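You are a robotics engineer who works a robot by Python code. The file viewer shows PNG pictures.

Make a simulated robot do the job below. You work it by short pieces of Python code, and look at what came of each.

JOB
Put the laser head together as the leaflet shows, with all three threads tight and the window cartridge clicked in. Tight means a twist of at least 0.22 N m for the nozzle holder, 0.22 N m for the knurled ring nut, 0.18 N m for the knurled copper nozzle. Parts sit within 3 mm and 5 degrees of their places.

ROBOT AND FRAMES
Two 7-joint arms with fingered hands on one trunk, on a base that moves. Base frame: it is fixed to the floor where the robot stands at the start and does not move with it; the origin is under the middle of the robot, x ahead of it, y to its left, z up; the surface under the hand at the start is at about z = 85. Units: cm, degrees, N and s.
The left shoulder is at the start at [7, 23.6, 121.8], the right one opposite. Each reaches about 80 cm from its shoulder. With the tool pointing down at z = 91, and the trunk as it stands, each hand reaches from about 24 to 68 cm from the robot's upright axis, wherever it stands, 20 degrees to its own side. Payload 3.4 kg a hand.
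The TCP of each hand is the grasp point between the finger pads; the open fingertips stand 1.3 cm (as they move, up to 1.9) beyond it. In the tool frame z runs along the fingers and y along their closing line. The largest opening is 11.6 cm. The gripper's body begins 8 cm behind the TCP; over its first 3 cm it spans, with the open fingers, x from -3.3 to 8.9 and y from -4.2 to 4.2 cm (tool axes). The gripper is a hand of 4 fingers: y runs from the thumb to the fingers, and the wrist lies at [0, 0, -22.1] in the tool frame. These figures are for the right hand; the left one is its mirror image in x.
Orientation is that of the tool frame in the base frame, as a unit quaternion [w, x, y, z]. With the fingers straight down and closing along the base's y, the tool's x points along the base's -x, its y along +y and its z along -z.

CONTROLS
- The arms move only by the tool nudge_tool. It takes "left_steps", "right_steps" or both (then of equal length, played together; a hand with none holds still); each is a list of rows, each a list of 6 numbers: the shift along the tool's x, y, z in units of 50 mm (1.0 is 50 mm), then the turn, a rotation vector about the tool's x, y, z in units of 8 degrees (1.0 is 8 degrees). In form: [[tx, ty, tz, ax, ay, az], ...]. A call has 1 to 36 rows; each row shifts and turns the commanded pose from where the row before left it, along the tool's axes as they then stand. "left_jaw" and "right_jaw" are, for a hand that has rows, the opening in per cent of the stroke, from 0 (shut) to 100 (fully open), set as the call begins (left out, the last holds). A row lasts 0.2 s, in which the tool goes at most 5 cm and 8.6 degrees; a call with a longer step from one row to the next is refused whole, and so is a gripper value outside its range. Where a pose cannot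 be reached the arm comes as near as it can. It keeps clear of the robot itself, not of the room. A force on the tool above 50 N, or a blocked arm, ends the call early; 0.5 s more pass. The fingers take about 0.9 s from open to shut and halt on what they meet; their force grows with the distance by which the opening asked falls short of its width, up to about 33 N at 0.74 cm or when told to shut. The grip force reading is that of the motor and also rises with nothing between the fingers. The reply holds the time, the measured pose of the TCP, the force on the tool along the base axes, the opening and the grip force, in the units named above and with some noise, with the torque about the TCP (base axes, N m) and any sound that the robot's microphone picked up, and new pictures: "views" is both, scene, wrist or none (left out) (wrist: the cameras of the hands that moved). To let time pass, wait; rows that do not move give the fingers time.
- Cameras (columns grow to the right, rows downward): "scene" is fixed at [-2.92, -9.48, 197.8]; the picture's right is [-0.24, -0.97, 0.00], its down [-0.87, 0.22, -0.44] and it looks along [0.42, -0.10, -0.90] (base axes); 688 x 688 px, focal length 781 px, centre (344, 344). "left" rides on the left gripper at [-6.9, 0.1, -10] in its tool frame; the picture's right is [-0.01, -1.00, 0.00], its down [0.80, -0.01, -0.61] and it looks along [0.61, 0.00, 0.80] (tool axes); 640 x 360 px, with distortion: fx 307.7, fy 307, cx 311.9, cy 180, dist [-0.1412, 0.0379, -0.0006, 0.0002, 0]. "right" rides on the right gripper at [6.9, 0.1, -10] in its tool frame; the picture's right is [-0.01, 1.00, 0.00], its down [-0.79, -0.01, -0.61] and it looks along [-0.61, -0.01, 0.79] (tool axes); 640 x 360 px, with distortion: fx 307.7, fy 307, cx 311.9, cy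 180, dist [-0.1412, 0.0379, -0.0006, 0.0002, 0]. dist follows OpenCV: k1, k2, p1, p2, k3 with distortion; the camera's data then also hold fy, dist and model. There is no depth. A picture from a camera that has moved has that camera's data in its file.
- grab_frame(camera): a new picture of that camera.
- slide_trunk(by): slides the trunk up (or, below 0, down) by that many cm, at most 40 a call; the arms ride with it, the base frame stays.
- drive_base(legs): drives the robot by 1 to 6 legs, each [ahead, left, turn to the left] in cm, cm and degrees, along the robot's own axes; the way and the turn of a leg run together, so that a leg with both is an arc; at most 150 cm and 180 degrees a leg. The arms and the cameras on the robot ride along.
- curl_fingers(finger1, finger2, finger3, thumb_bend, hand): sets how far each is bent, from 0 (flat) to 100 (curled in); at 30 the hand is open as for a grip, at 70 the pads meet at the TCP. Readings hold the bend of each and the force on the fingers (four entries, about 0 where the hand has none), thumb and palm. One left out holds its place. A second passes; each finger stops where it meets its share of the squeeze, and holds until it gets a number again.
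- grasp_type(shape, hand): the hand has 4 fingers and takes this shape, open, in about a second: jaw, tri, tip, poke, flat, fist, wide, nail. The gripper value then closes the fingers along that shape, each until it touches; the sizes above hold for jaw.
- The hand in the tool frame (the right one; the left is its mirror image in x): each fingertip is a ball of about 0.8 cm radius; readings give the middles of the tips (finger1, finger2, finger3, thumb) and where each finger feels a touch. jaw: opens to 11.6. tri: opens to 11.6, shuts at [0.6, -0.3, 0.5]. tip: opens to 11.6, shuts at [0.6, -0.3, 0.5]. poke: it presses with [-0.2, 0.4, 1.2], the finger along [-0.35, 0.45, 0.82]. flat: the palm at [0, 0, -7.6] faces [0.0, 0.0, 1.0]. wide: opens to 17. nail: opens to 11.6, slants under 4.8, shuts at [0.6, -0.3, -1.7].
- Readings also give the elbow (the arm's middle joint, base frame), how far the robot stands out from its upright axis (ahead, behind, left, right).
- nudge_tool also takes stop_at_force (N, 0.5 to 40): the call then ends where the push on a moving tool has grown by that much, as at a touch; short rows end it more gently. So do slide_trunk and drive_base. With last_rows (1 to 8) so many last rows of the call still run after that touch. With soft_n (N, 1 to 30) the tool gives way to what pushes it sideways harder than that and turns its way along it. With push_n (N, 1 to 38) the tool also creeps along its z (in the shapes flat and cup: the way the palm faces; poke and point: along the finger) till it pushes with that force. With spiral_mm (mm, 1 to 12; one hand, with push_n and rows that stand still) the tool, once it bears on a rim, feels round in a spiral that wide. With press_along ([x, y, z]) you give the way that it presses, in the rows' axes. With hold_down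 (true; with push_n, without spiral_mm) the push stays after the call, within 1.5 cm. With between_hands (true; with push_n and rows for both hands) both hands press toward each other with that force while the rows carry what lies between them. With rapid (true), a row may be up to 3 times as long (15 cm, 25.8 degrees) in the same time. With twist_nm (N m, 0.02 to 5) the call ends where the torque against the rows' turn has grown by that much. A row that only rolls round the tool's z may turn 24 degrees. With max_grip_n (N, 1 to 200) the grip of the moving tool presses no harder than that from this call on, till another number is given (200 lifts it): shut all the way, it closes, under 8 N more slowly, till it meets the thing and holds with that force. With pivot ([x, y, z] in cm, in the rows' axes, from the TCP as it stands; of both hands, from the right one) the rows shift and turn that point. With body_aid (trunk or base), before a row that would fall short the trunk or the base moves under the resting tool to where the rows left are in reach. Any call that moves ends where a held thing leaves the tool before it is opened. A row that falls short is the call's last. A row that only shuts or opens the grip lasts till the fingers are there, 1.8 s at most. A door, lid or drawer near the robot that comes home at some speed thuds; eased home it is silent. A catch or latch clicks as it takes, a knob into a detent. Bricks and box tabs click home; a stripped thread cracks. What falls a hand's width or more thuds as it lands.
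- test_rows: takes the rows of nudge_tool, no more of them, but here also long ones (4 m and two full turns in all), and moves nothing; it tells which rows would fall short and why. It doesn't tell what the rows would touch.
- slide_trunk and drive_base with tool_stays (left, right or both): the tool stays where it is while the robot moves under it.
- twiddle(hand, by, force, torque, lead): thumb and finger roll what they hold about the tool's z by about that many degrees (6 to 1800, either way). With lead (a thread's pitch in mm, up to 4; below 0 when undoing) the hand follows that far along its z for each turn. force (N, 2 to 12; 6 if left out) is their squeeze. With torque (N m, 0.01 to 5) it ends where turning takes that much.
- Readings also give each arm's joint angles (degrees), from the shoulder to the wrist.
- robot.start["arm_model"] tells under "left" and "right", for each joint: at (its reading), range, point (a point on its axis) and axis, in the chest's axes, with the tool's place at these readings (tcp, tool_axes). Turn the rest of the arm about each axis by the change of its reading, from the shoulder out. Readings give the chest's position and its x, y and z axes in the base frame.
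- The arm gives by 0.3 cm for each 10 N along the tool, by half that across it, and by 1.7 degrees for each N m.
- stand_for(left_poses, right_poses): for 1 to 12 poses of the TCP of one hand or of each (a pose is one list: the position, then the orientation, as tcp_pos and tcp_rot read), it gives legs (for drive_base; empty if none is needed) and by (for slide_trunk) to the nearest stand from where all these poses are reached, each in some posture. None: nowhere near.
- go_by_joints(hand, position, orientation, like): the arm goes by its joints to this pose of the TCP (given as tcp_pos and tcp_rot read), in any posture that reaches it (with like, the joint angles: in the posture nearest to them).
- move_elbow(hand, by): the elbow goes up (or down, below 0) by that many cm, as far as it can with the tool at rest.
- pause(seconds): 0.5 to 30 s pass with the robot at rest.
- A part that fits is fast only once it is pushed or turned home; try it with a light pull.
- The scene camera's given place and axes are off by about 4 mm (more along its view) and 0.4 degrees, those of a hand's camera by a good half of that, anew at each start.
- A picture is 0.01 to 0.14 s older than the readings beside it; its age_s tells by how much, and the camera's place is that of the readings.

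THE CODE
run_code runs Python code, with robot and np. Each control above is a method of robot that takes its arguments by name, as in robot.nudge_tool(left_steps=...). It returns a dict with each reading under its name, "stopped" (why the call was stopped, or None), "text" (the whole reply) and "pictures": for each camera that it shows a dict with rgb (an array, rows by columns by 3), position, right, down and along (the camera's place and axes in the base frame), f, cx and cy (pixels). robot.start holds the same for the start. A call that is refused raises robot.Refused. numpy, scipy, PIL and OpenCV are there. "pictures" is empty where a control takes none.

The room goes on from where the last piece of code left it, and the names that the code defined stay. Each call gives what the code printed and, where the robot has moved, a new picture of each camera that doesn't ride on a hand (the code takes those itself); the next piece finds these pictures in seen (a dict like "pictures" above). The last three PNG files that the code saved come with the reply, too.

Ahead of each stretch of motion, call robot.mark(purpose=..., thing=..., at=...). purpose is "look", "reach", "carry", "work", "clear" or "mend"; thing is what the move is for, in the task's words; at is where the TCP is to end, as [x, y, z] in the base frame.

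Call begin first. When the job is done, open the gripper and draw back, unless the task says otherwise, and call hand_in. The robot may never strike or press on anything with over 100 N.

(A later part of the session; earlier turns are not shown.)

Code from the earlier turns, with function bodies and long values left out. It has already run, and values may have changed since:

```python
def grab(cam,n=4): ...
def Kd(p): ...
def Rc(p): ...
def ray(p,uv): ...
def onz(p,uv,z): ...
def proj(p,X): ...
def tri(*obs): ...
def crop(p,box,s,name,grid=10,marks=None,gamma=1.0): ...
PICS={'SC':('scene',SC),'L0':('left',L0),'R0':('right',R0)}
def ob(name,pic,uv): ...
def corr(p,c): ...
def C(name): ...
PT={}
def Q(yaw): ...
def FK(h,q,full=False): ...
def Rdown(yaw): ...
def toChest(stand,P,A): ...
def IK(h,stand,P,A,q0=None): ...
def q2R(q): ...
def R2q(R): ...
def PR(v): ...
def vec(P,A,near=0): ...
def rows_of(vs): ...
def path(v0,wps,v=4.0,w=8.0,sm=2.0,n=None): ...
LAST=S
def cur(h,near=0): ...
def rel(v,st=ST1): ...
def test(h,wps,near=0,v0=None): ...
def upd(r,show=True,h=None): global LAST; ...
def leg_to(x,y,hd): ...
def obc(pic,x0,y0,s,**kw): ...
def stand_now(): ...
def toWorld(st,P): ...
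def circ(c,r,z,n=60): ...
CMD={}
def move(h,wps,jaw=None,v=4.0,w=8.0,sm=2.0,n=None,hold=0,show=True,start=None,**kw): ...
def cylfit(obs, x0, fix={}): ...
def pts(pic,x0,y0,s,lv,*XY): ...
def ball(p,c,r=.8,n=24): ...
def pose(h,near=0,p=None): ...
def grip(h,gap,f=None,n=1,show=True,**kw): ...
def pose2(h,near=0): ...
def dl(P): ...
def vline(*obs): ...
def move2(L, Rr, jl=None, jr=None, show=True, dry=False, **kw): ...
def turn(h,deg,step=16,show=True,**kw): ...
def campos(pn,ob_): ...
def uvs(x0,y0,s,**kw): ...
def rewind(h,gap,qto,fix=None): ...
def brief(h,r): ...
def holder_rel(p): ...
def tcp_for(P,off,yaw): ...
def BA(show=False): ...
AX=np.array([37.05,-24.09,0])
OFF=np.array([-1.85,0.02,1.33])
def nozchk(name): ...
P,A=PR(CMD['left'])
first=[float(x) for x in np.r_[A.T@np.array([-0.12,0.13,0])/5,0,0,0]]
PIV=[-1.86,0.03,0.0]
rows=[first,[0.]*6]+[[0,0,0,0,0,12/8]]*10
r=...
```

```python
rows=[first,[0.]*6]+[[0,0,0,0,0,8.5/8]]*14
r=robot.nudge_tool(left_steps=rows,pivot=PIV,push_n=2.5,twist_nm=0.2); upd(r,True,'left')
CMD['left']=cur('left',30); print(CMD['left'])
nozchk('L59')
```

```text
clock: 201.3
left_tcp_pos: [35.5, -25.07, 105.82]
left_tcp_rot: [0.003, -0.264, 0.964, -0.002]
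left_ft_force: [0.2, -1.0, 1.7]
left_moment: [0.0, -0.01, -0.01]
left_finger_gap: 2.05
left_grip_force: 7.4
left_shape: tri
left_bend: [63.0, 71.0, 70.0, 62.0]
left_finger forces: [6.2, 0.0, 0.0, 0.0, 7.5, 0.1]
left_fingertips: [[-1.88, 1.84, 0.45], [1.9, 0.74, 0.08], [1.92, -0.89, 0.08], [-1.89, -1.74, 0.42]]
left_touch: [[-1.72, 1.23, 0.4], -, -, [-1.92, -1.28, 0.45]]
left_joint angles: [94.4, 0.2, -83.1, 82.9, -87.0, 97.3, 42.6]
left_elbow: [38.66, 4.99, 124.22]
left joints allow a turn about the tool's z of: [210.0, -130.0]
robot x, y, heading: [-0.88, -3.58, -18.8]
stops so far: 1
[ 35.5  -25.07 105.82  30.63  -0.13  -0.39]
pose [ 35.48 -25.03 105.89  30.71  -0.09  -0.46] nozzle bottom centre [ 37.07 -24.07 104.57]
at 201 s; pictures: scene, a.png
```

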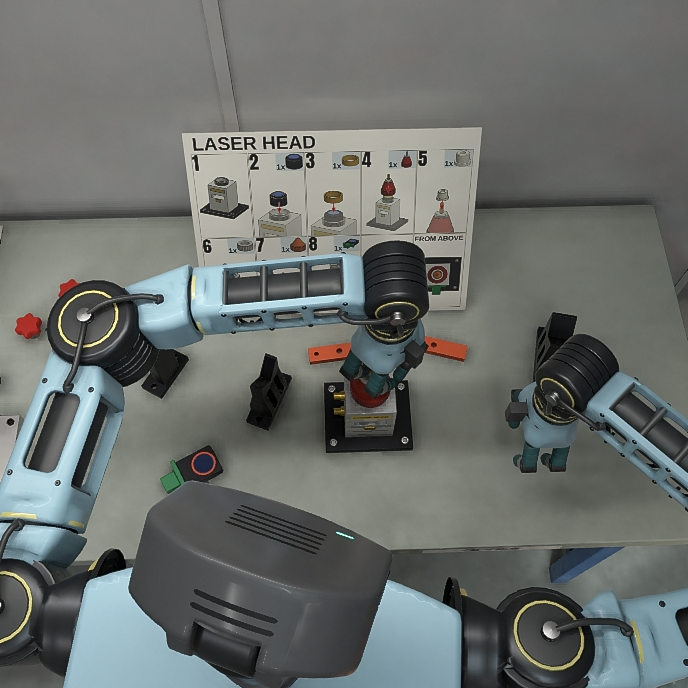

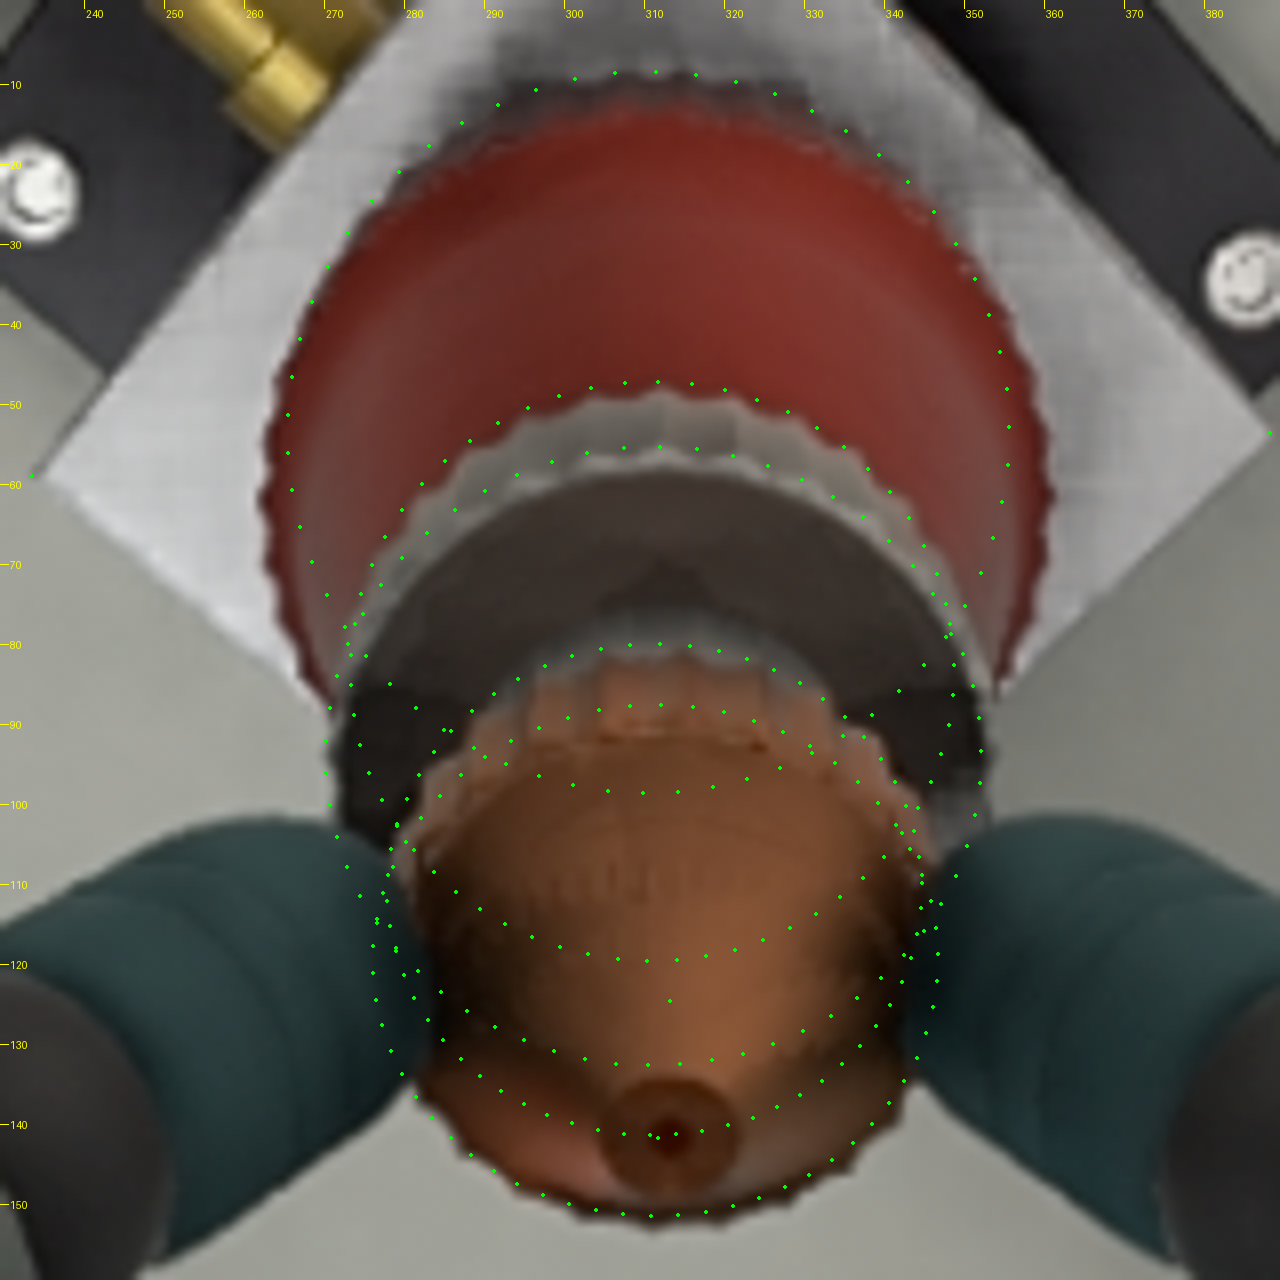

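```python
def orbit(deg,step=8.55,first=None,show=False,**kw):
    n=int(np.ceil(abs(deg)/step)); rows=([first] if first is not None else [])+[[0,0,0,0,0,deg/n/8]]*n
    y0=CMD['left'][3]; q0=LAST['left_joint angles'][6]
    r=upd(robot.nudge_tool(left_steps=rows,pivot=PIV,**kw),show,'left'); brief('left',r)
    CMD['left']=cur('left',y0+r['left_joint angles'][6]-q0); P,A=PR(pose('left',CMD['left'][3]))
    print('now',CMD['left'],'turned',round(y0-CMD['left'][3],1),'pinch',P+A@np.array(PIV),r['left_fingertips'],r['left_touch'])
    return r
TOT=119
y0=CMD['left'][3]; r=orbit(196,push_n=2.5,twist_nm=0.2); TOT+=y0-CMD['left'][3]; print(TOT)
nozchk('L60')
```

```text
F [0.7, -0.7, 1.6] M [-0.01, 0.04, 0.05] gap 2.07 ff [7.4, 0.0, 0.0, 0.0, 6.6, 0.0] q7 -158.7 clock 206.5 | None | ["left joints allow a turn about the tool's z of: [10.0, -330.0]"]
now [  38.81  -23.41  105.64 -165.52   -0.21   -0.14] turned 196.2 pinch [ 37.06 -23.94 105.71] [[-1.93, 1.92, 0.38], [1.9, 0.74, 0.08], [1.92, -0.89, 0.08], [-1.86, -1.69, 0.39]] [[-1.85, 1.32, 0.39], None, None, [-1.74, -1.2, 0.46]]
315.1534493862764
pose [ 38.85 -23.44 105.71 194.51  -0.35  -0.2 ] nozzle bottom centre [ 37.07 -23.94 104.38]
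at 206 s; pictures: scene, a.png
```

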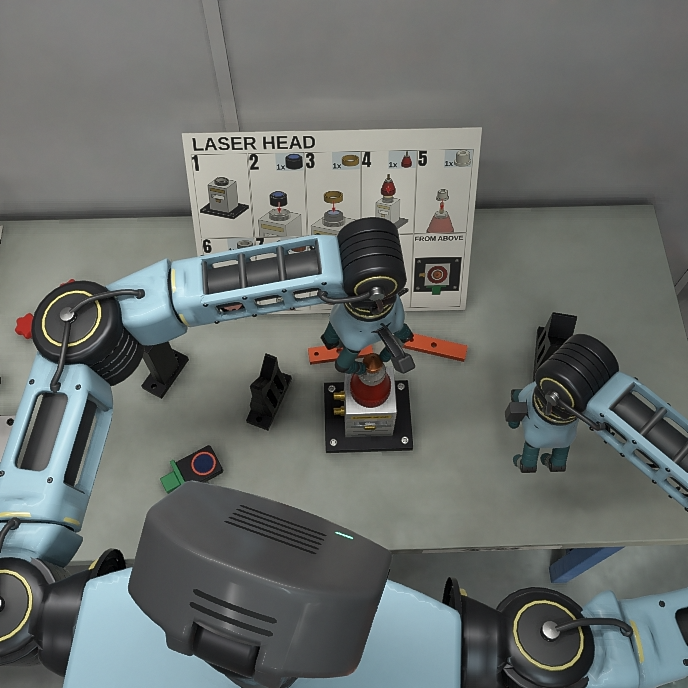

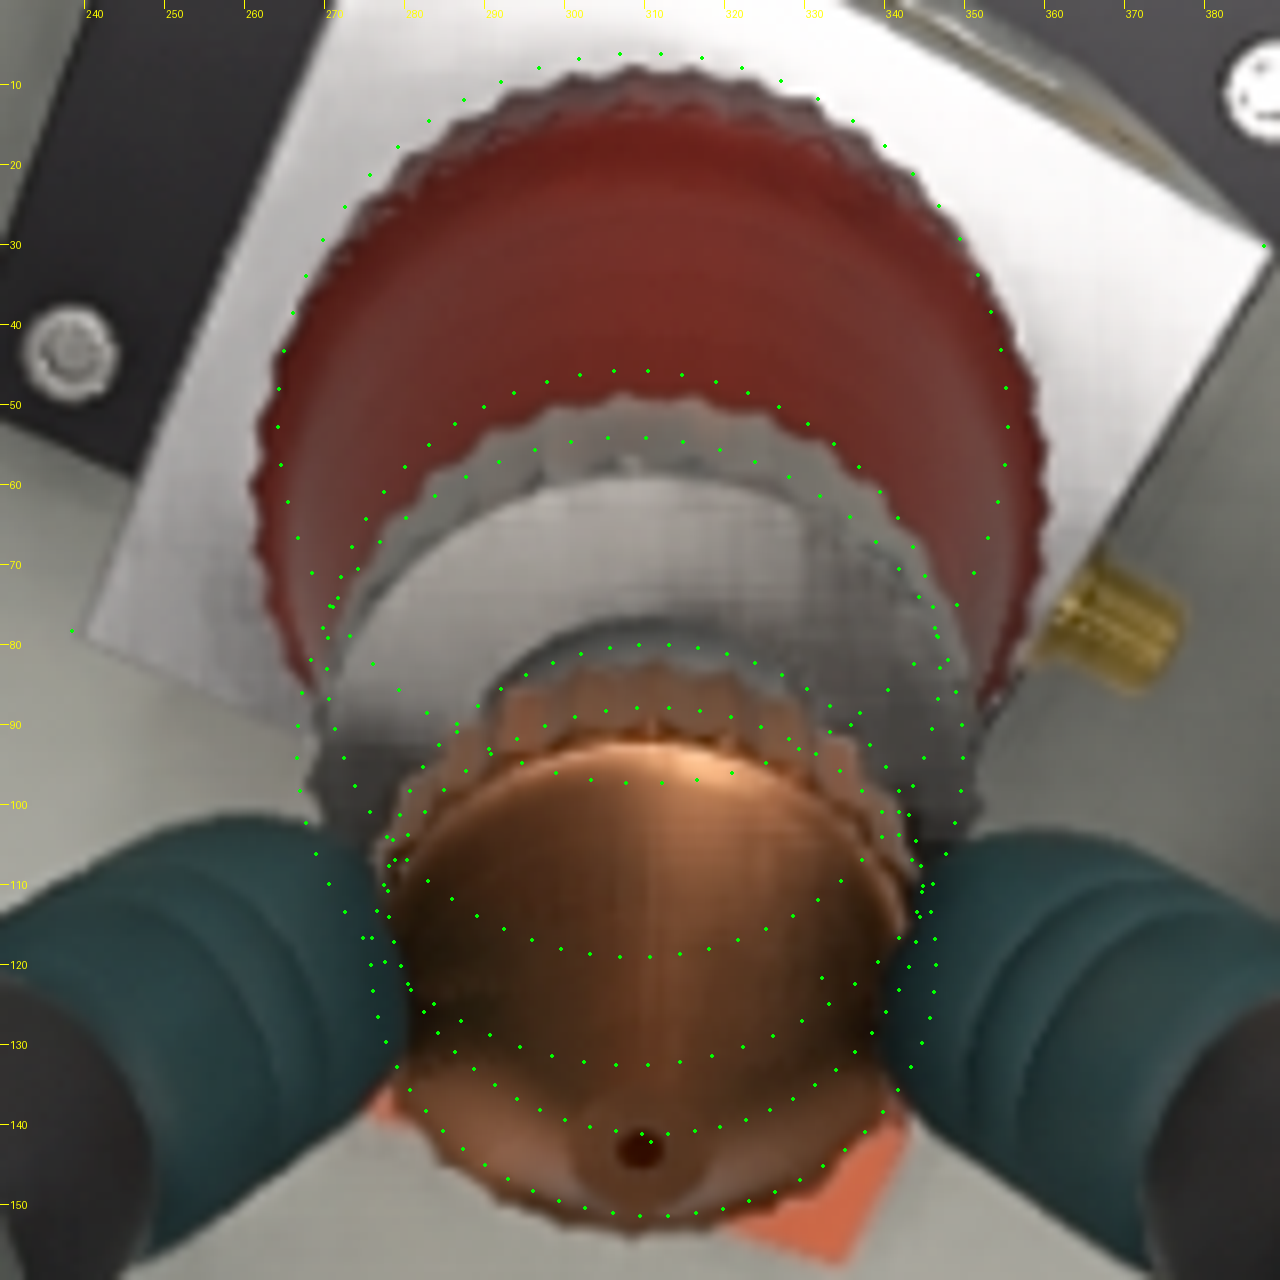

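```python
PIV=[-1.9,0.02,0.0]
def rewind_orb(gap,qto,fix=(0,0,0)):
    q=LAST['left_joint angles'][6]; deg=-(qto-q)
    # eased profile, at most 25 deg a row
    n=int(np.ceil(abs(deg)/25))+1; w=np.ones(n); w[0]=w[-1]=0.5; w=w/w.sum()*deg
    rows=[[0.]*6]+[[0,0,0,0,0,float(x/8)] for x in w]
    rows[1][:3]=[float(x/5) for x in fix]
    y0=CMD['left'][3]
    r=upd(robot.nudge_tool(left_steps=rows+[[0.]*6],left_jaw=gap/11.6*100,pivot=PIV,rapid=True),False); brief('left',r)
    CMD['left']=cur('left',y0-deg); P,A=PR(pose('left',CMD['left'][3])); print('rewound',CMD['left'],'pinch',P+A@np.array(PIV))
    return r
r=rewind_orb(4.8,160,fix=(0.12,0.04,0.25))
OFF=np.array([-1.9,0.02,1.0]); nozchk('L61')
```

```text
F [0.1, 0.6, 0.0] M [-0.04, -0.03, 0.01] gap 4.74 ff [0.0, 0.0, 0.1, 0.1, 0.1, 0.1] q7 159.3 clock 210.9 | None | ["left joints allow a turn about the tool's z of: [330.0, -10.0]"]
rewound [ 38.87 -24.95 105.36 153.65  -0.16  -0.2 ] pinch [ 37.06 -24.04 105.51]
pose [ 38.77 -24.87 105.52 153.61  -0.15  -0.21] nozzle bottom centre [ 37.07 -24.05 104.51]
at 211 s; pictures: scene, a.png
```

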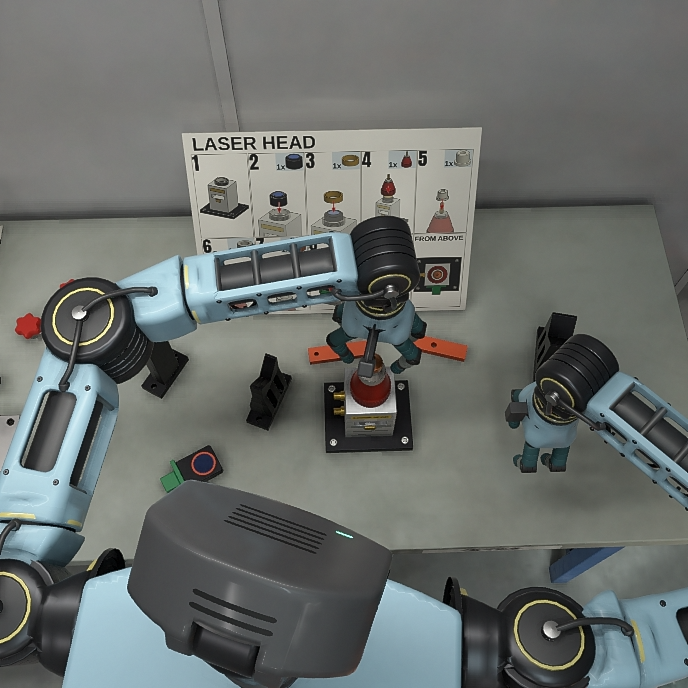

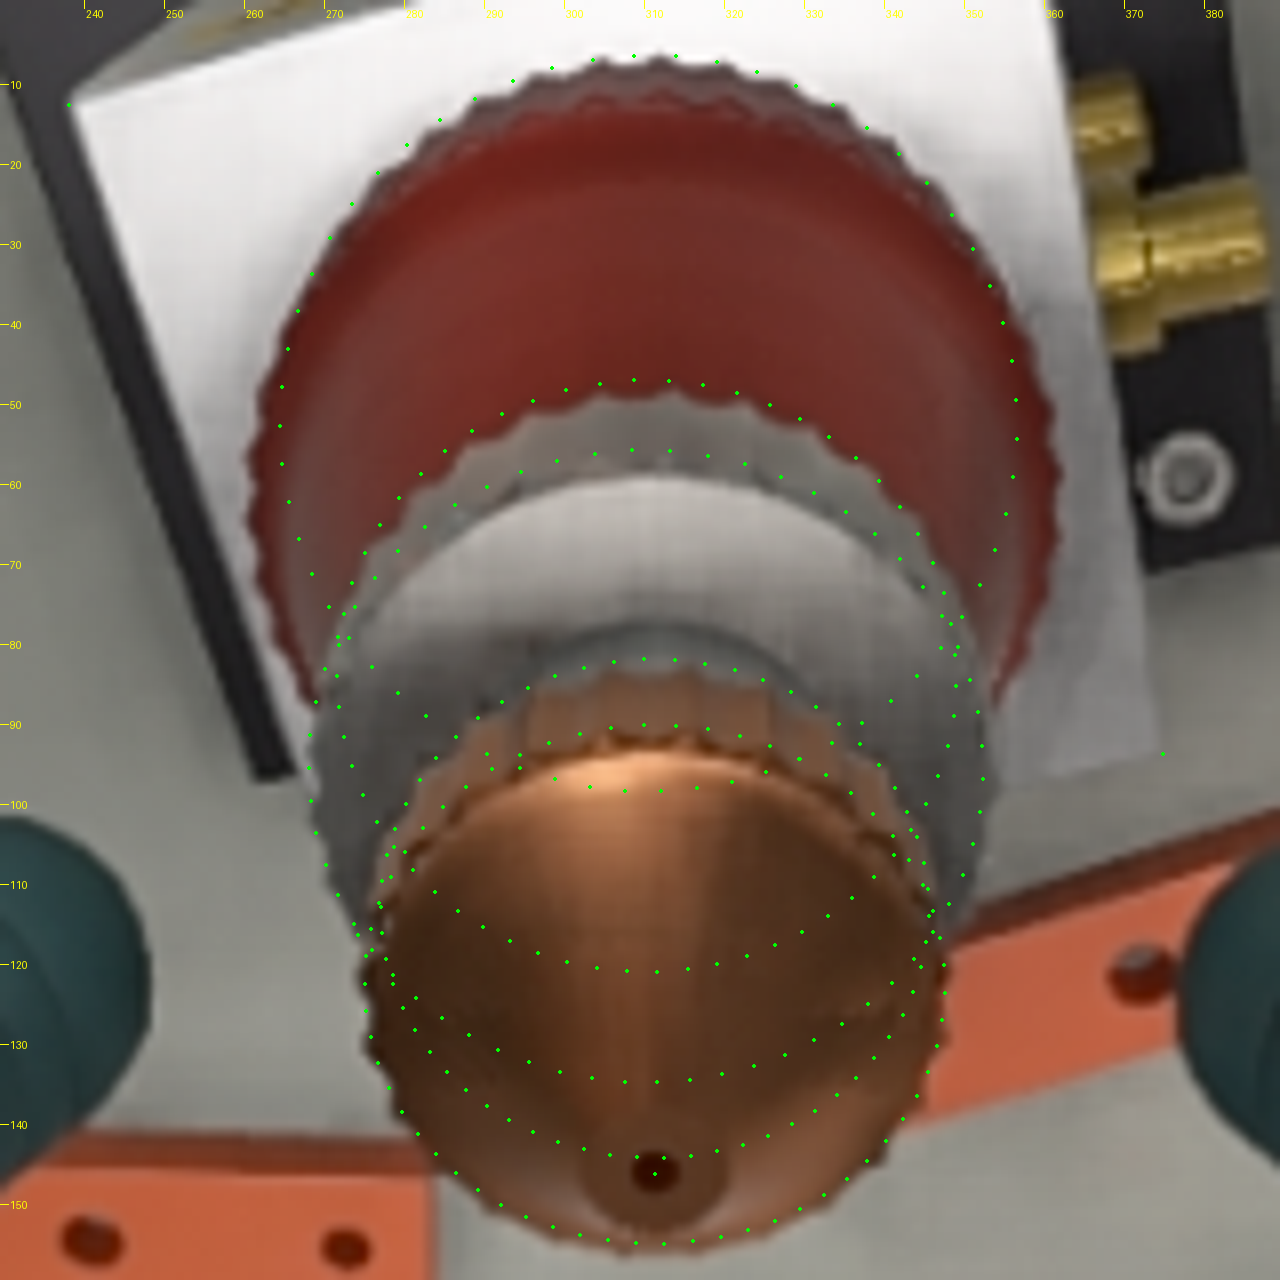

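```python
r=grip('left',1.6,8,n=3,show=False); brief('left',r); print(r['left_fingertips'],r['left_touch'])
y0=CMD['left'][3]; r=orbit(307,push_n=2,twist_nm=0.15); TOT+=y0-CMD['left'][3]; print(TOT)
nozchk('L62')
```

```text
F [-0.3, -0.6, -1.0] M [-0.06, 0.0, 0.08] gap 2.01 ff [7.6, 0.0, 0.1, 0.0, 7.2, 0.0] q7 159.2 clock 212.4 | None | ["left joints allow a turn about the tool's z of: [330.0, -10.0]"]
[[-1.94, 1.9, 0.44], [1.93, 0.61, 0.14], [1.87, -0.88, 0.02], [-1.89, -1.82, 0.4]] [[-1.97, 1.31, 0.41], None, None, [-1.79, -1.25, 0.41]]
  F [-0.2, -1.9, 1.1] M [-0.02, 0.02, 0.07] gap 1.97 ff [8.3, 0.1, 0.0, 0.0, 7.4, 0.0] q7 -146.5 clock 220.2 | None | ["left joints allow a turn about the tool's z of: [20.0, -320.0]"]
now [  38.72  -23.15  105.26 -153.65   -0.45   -0.1 ] turned 307.3 pinch [ 37.05 -24.09 105.24] [[-1.85, 1.89, 0.5], [1.93, 0.61, 0.14], [1.87, -0.88, 0.02], [-1.89, -1.82, 0.4]] [[-1.88, 1.36, 0.51], None, None, [-1.82, -1.23, 0.43]]
622.4537429572723
pose [ 38.75 -23.23 105.24 206.34  -0.45  -0.  ] nozzle bottom centre [ 37.05 -24.1  104.24]
at 220 s; pictures: scene, a.png
```

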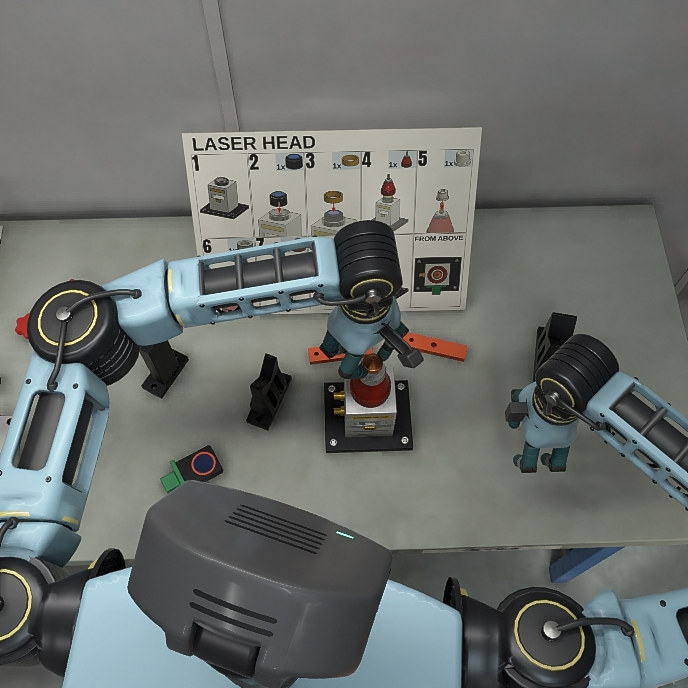

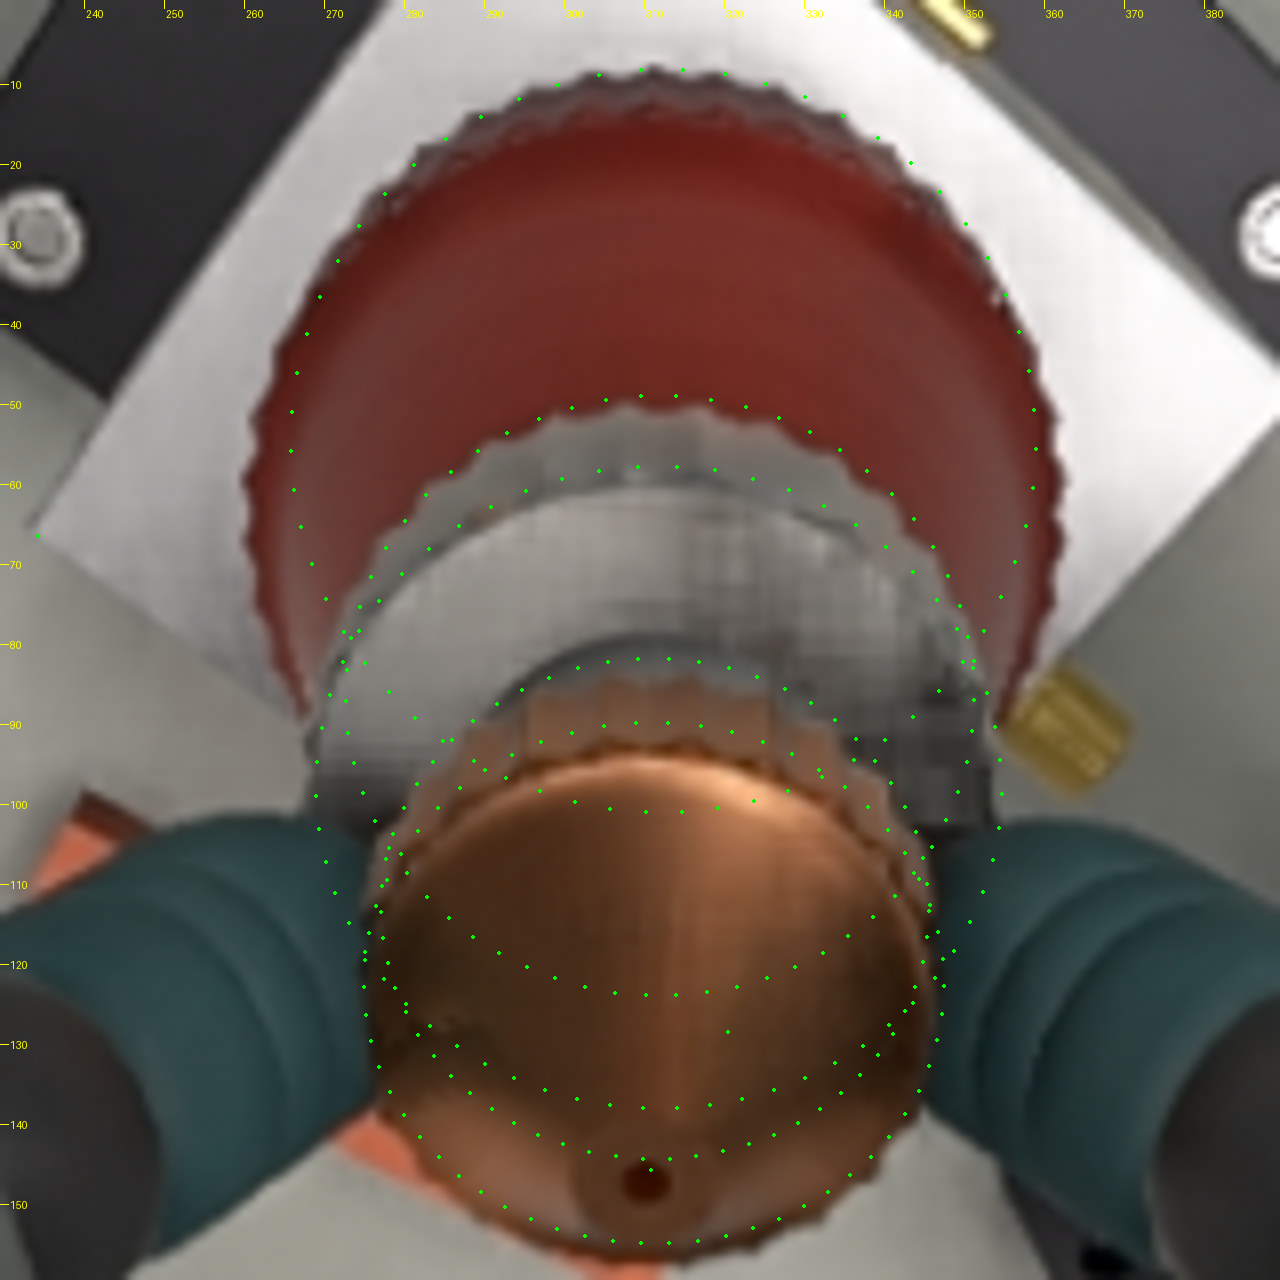

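```python
r=rewind_orb(4.6,160,fix=(0.04,0.0,0.0))
r=grip('left',1.6,10,n=3,show=False); brief('left',r); print(r['left_fingertips'],r['left_touch'])
PICS['L63a']=('left',grab('left',4))
y0=CMD['left'][3]; r=orbit(307,push_n=2,twist_nm=0.13); TOT+=y0-CMD['left'][3]; print(TOT)
nozchk('L63'); crop(C('L63a'),(230,0,390,160),8,'b.png',gamma=.8)
```

```text
F [0.1, -0.4, -0.6] M [-0.01, -0.01, -0.01] gap 4.59 ff [0.0, 0.1, 0.0, 0.0, 0.1, 0.1] q7 158.8 clock 224.6 | None | ["left joints allow a turn about the tool's z of: [330.0, -10.0]"]
rewound [ 38.92 -24.93 105.21 153.29  -0.02  -0.58] pinch [ 37.13 -24.03 105.2 ]
  F [-0.4, -1.0, -0.5] M [-0.03, 0.02, 0.02] gap 1.97 ff [9.8, 0.0, 0.0, 0.0, 8.7, 0.0] q7 158.7 clock 226.0 | None | ["left joints allow a turn about the tool's z of: [330.0, -10.0]"]
[[-1.93, 1.9, 0.56], [1.88, 0.73, -0.01], [1.89, -0.6, -0.03], [-1.82, -1.68, 0.43]] [[-1.89, 1.4, 0.5], None, None, [-1.87, -1.21, 0.37]]
  F [-0.3, -0.9, 1.4] M [-0.04, 0.03, 0.11] gap 1.91 ff [10.8, 0.0, 0.0, 0.0, 9.2, 0.1] q7 -147.3 clock 233.8 | None | ["left joints allow a turn about the tool's z of: [20.0, -320.0]"]
now [  38.8   -23.26  105.01 -154.23   -0.31   -0.19] turned 307.5 pinch [ 37.18 -24.09 105.02] [[-1.89, 1.77, 0.51], [1.88, 0.73, -0.01], [1.89, -0.6, -0.03], [-1.87, -1.8, 0.39]] [[-1.93, 1.21, 0.52], None, None, [-1.95, -1.23, 0.33]]
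929.9771020852413
pose [ 38.88 -23.25 105.02 205.61  -0.23  -0.09] nozzle bottom centre [ 37.18 -24.1  104.02]
at 234 s; pictures: scene, a.png, b.png
```

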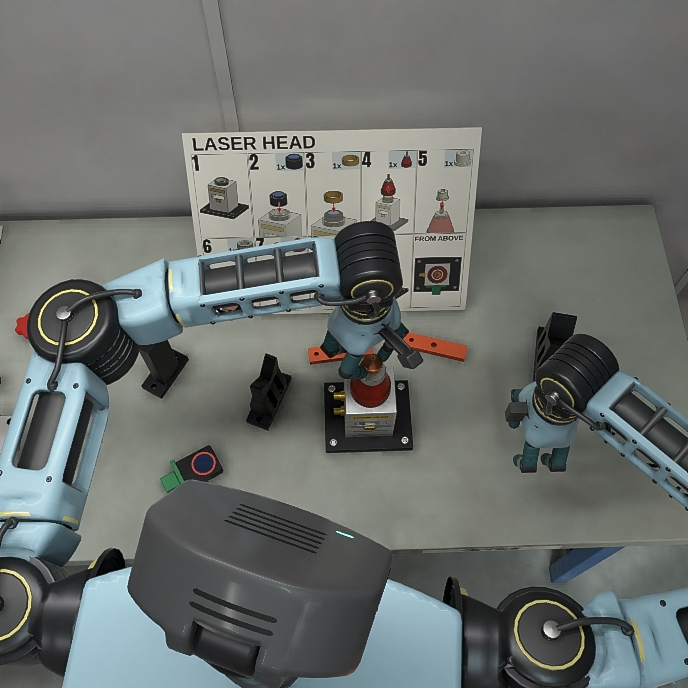

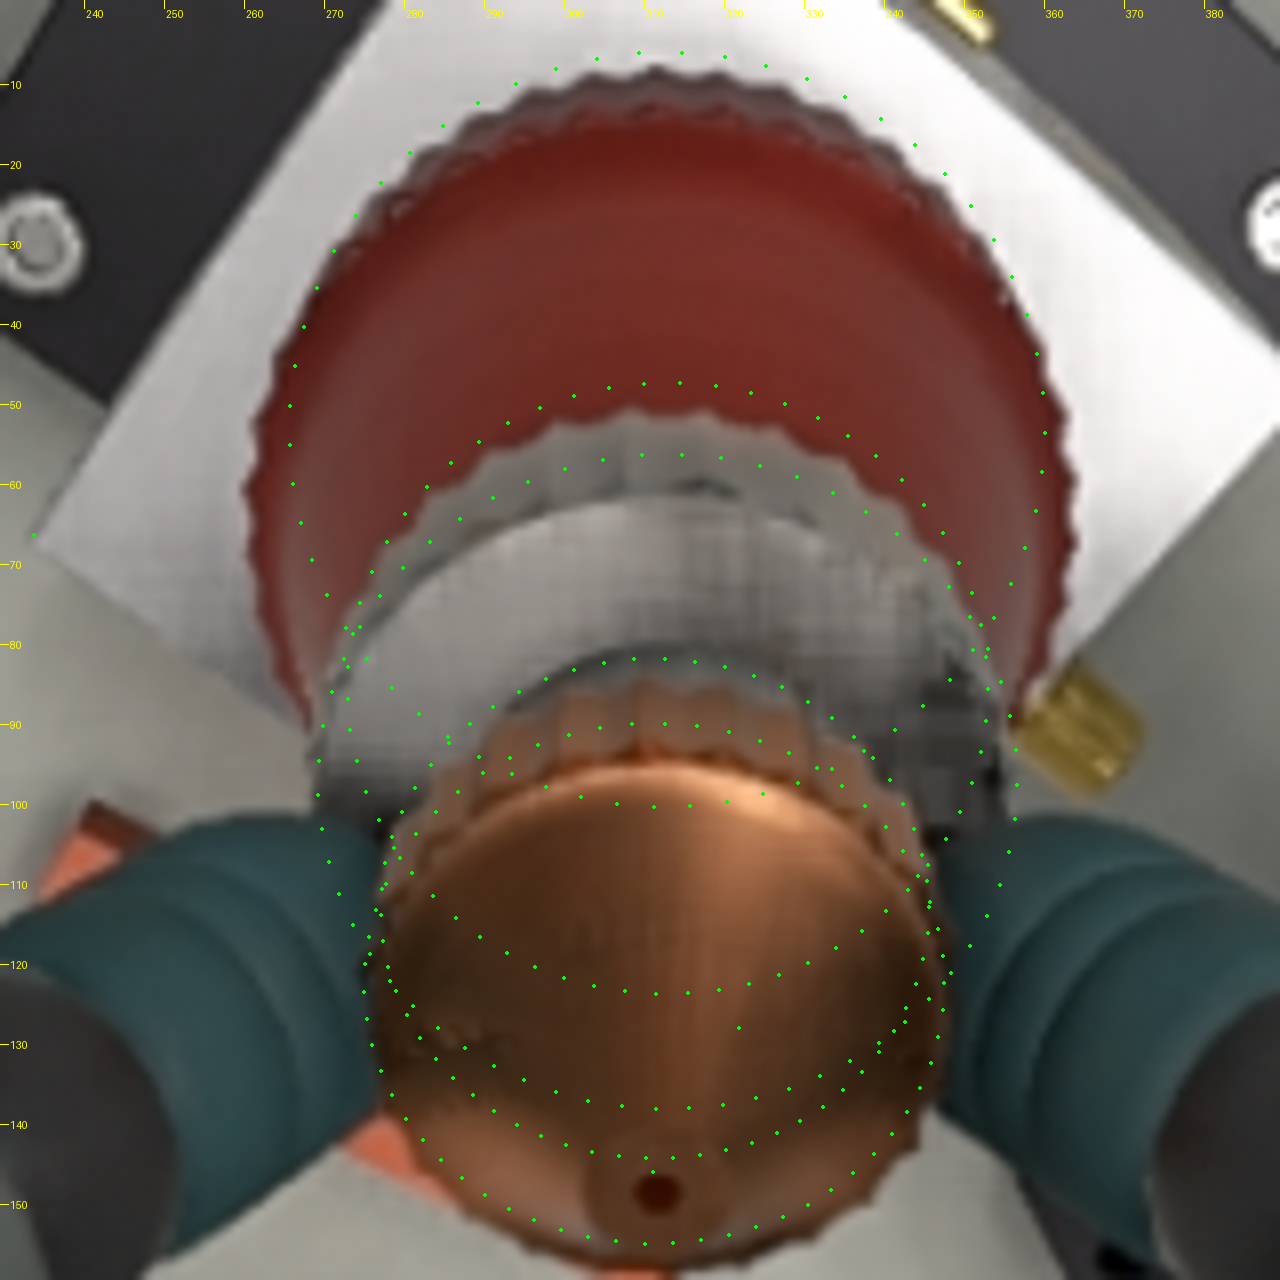

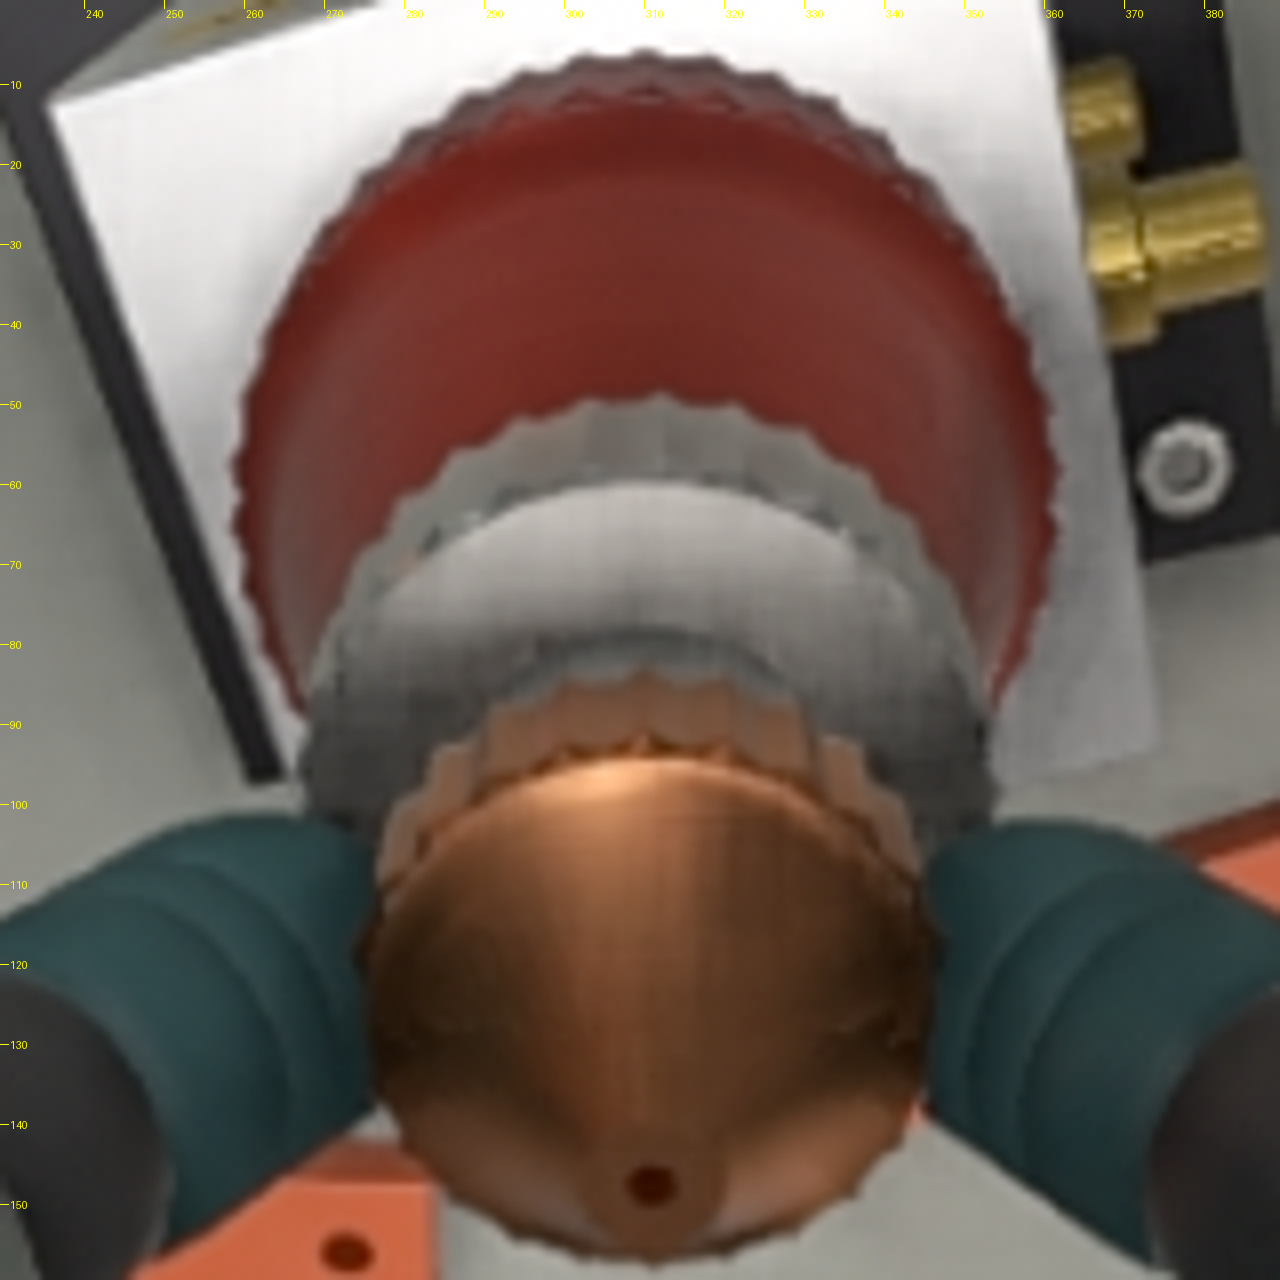

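```python
g=robot.grab_frame(camera='left'); print(g.keys())
def tq(n=4):
    Ms=[];Fs=[]
    for _ in range(n):
        g=robot.pause(seconds=0.5); Ms.append(g['left_moment']); Fs.append(g.get('left_mean force',g['left_ft_force']))
    upd(g,False)
    M=np.mean(Ms,0);F=np.mean(Fs,0); P,A=PR(cur('left')); rr=A@np.array([-1.85,0,0])/100
    print('M',np.round(M,3),'F',np.round(F,2),'nozzle torque',round(M[2]-np.cross(rr,F)[2],3),[m[2] for m in Ms])
if 'left_moment' in g: print(g['left_moment'])
tq(3)
```

```text
dict_keys(['stopped', 'text', 'taken', 'pictures'])
M [-0.04  0.02  0.05] F [ 0.65 -1.28  1.85] nozzle torque 0.023 [0.06, 0.05, 0.04]
at 235 s; pictures: scene
```

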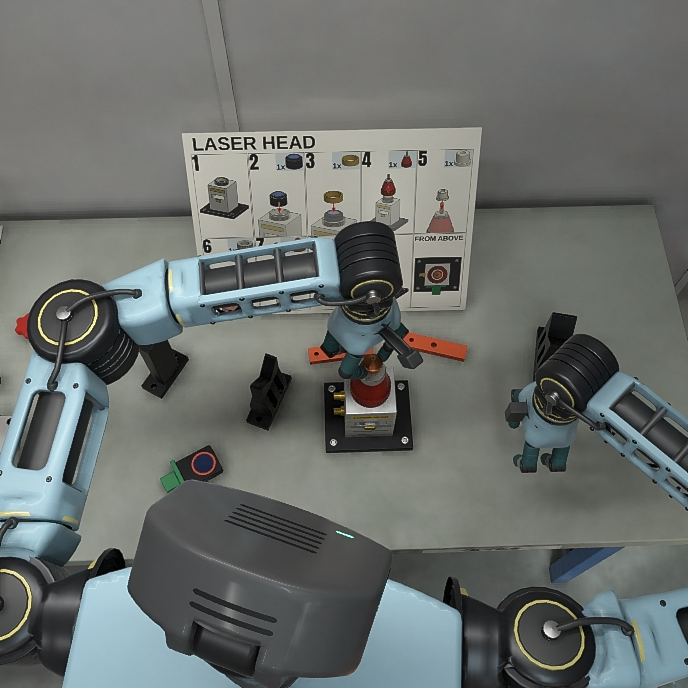

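```python
r=rewind_orb(4.6,160,fix=(0.03,0.0,-0.03))
r=grip('left',0.8,20,n=3,show=False); brief('left',r); print(r['left_fingertips'],r['left_touch'])
PICS['L64a']=('left',grab('left',4))
y0=CMD['left'][3]; r=orbit(300,push_n=1.5,twist_nm=0.12); TOT+=y0-CMD['left'][3]; print(TOT)
nozchk('L64'); crop(C('L64a'),(230,0,390,160),8,'b.png',gamma=.8)
```

```text
F [-0.2, 0.0, 0.0] M [-0.01, 0.03, 0.04] gap 4.62 ff [0.0, 0.0, 0.1, 0.1, 0.0, 0.0] q7 158.3 clock 239.6 | None | ["left joints allow a turn about the tool's z of: [330.0, -10.0]"]
rewound [ 39.   -24.92 104.91 152.82  -0.25  -0.06] pinch [ 37.29 -23.97 104.84]
  F [-0.7, -0.7, -0.4] M [0.01, -0.03, -0.02] gap 1.66 ff [19.3, 0.0, 0.1, 0.0, 19.3, 0.1] q7 158.1 clock 241.0 | None | ["left joints allow a turn about the tool's z of: [330.0, -10.0]"]
[[-1.88, 1.79, 0.46], [1.91, 0.59, 0.03], [1.94, -0.42, 0.02], [-1.92, -1.63, 0.38]] [[-1.78, 1.34, 0.47], None, None, [-1.98, -1.27, 0.48]]
  F [-1.6, -1.6, 0.7] M [-0.05, -0.05, 0.11] gap 1.73 ff [21.0, 0.0, 0.0, 0.0, 22.6, 0.0] q7 -17.8 clock 246.3 | stopped in row 23 (left hand): the torque grew by the amount asked; the commanded pose is now the measured one | ["left joints allow a turn about the tool's z of: [150.0, -190.0]"]
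now [ 35.41 -23.1  104.81 -31.1   -0.06  -0.22] turned 183.9 pinch [ 37.11 -24.1  104.78] [[-1.88, 1.79, 0.46], [1.91, 0.59, 0.03], [1.88, -0.35, 0.1], [-2.02, -1.72, 0.44]] [[-1.85, 1.27, 0.49], None, None, [-1.83, -1.23, 0.39]]
1113.8974310027215
pose [ 35.47 -23.14 104.77 329.03   0.01  -0.4 ] nozzle bottom centre [ 37.12 -24.1  103.78]
at 246 s; pictures: scene, a.png, b.png
```

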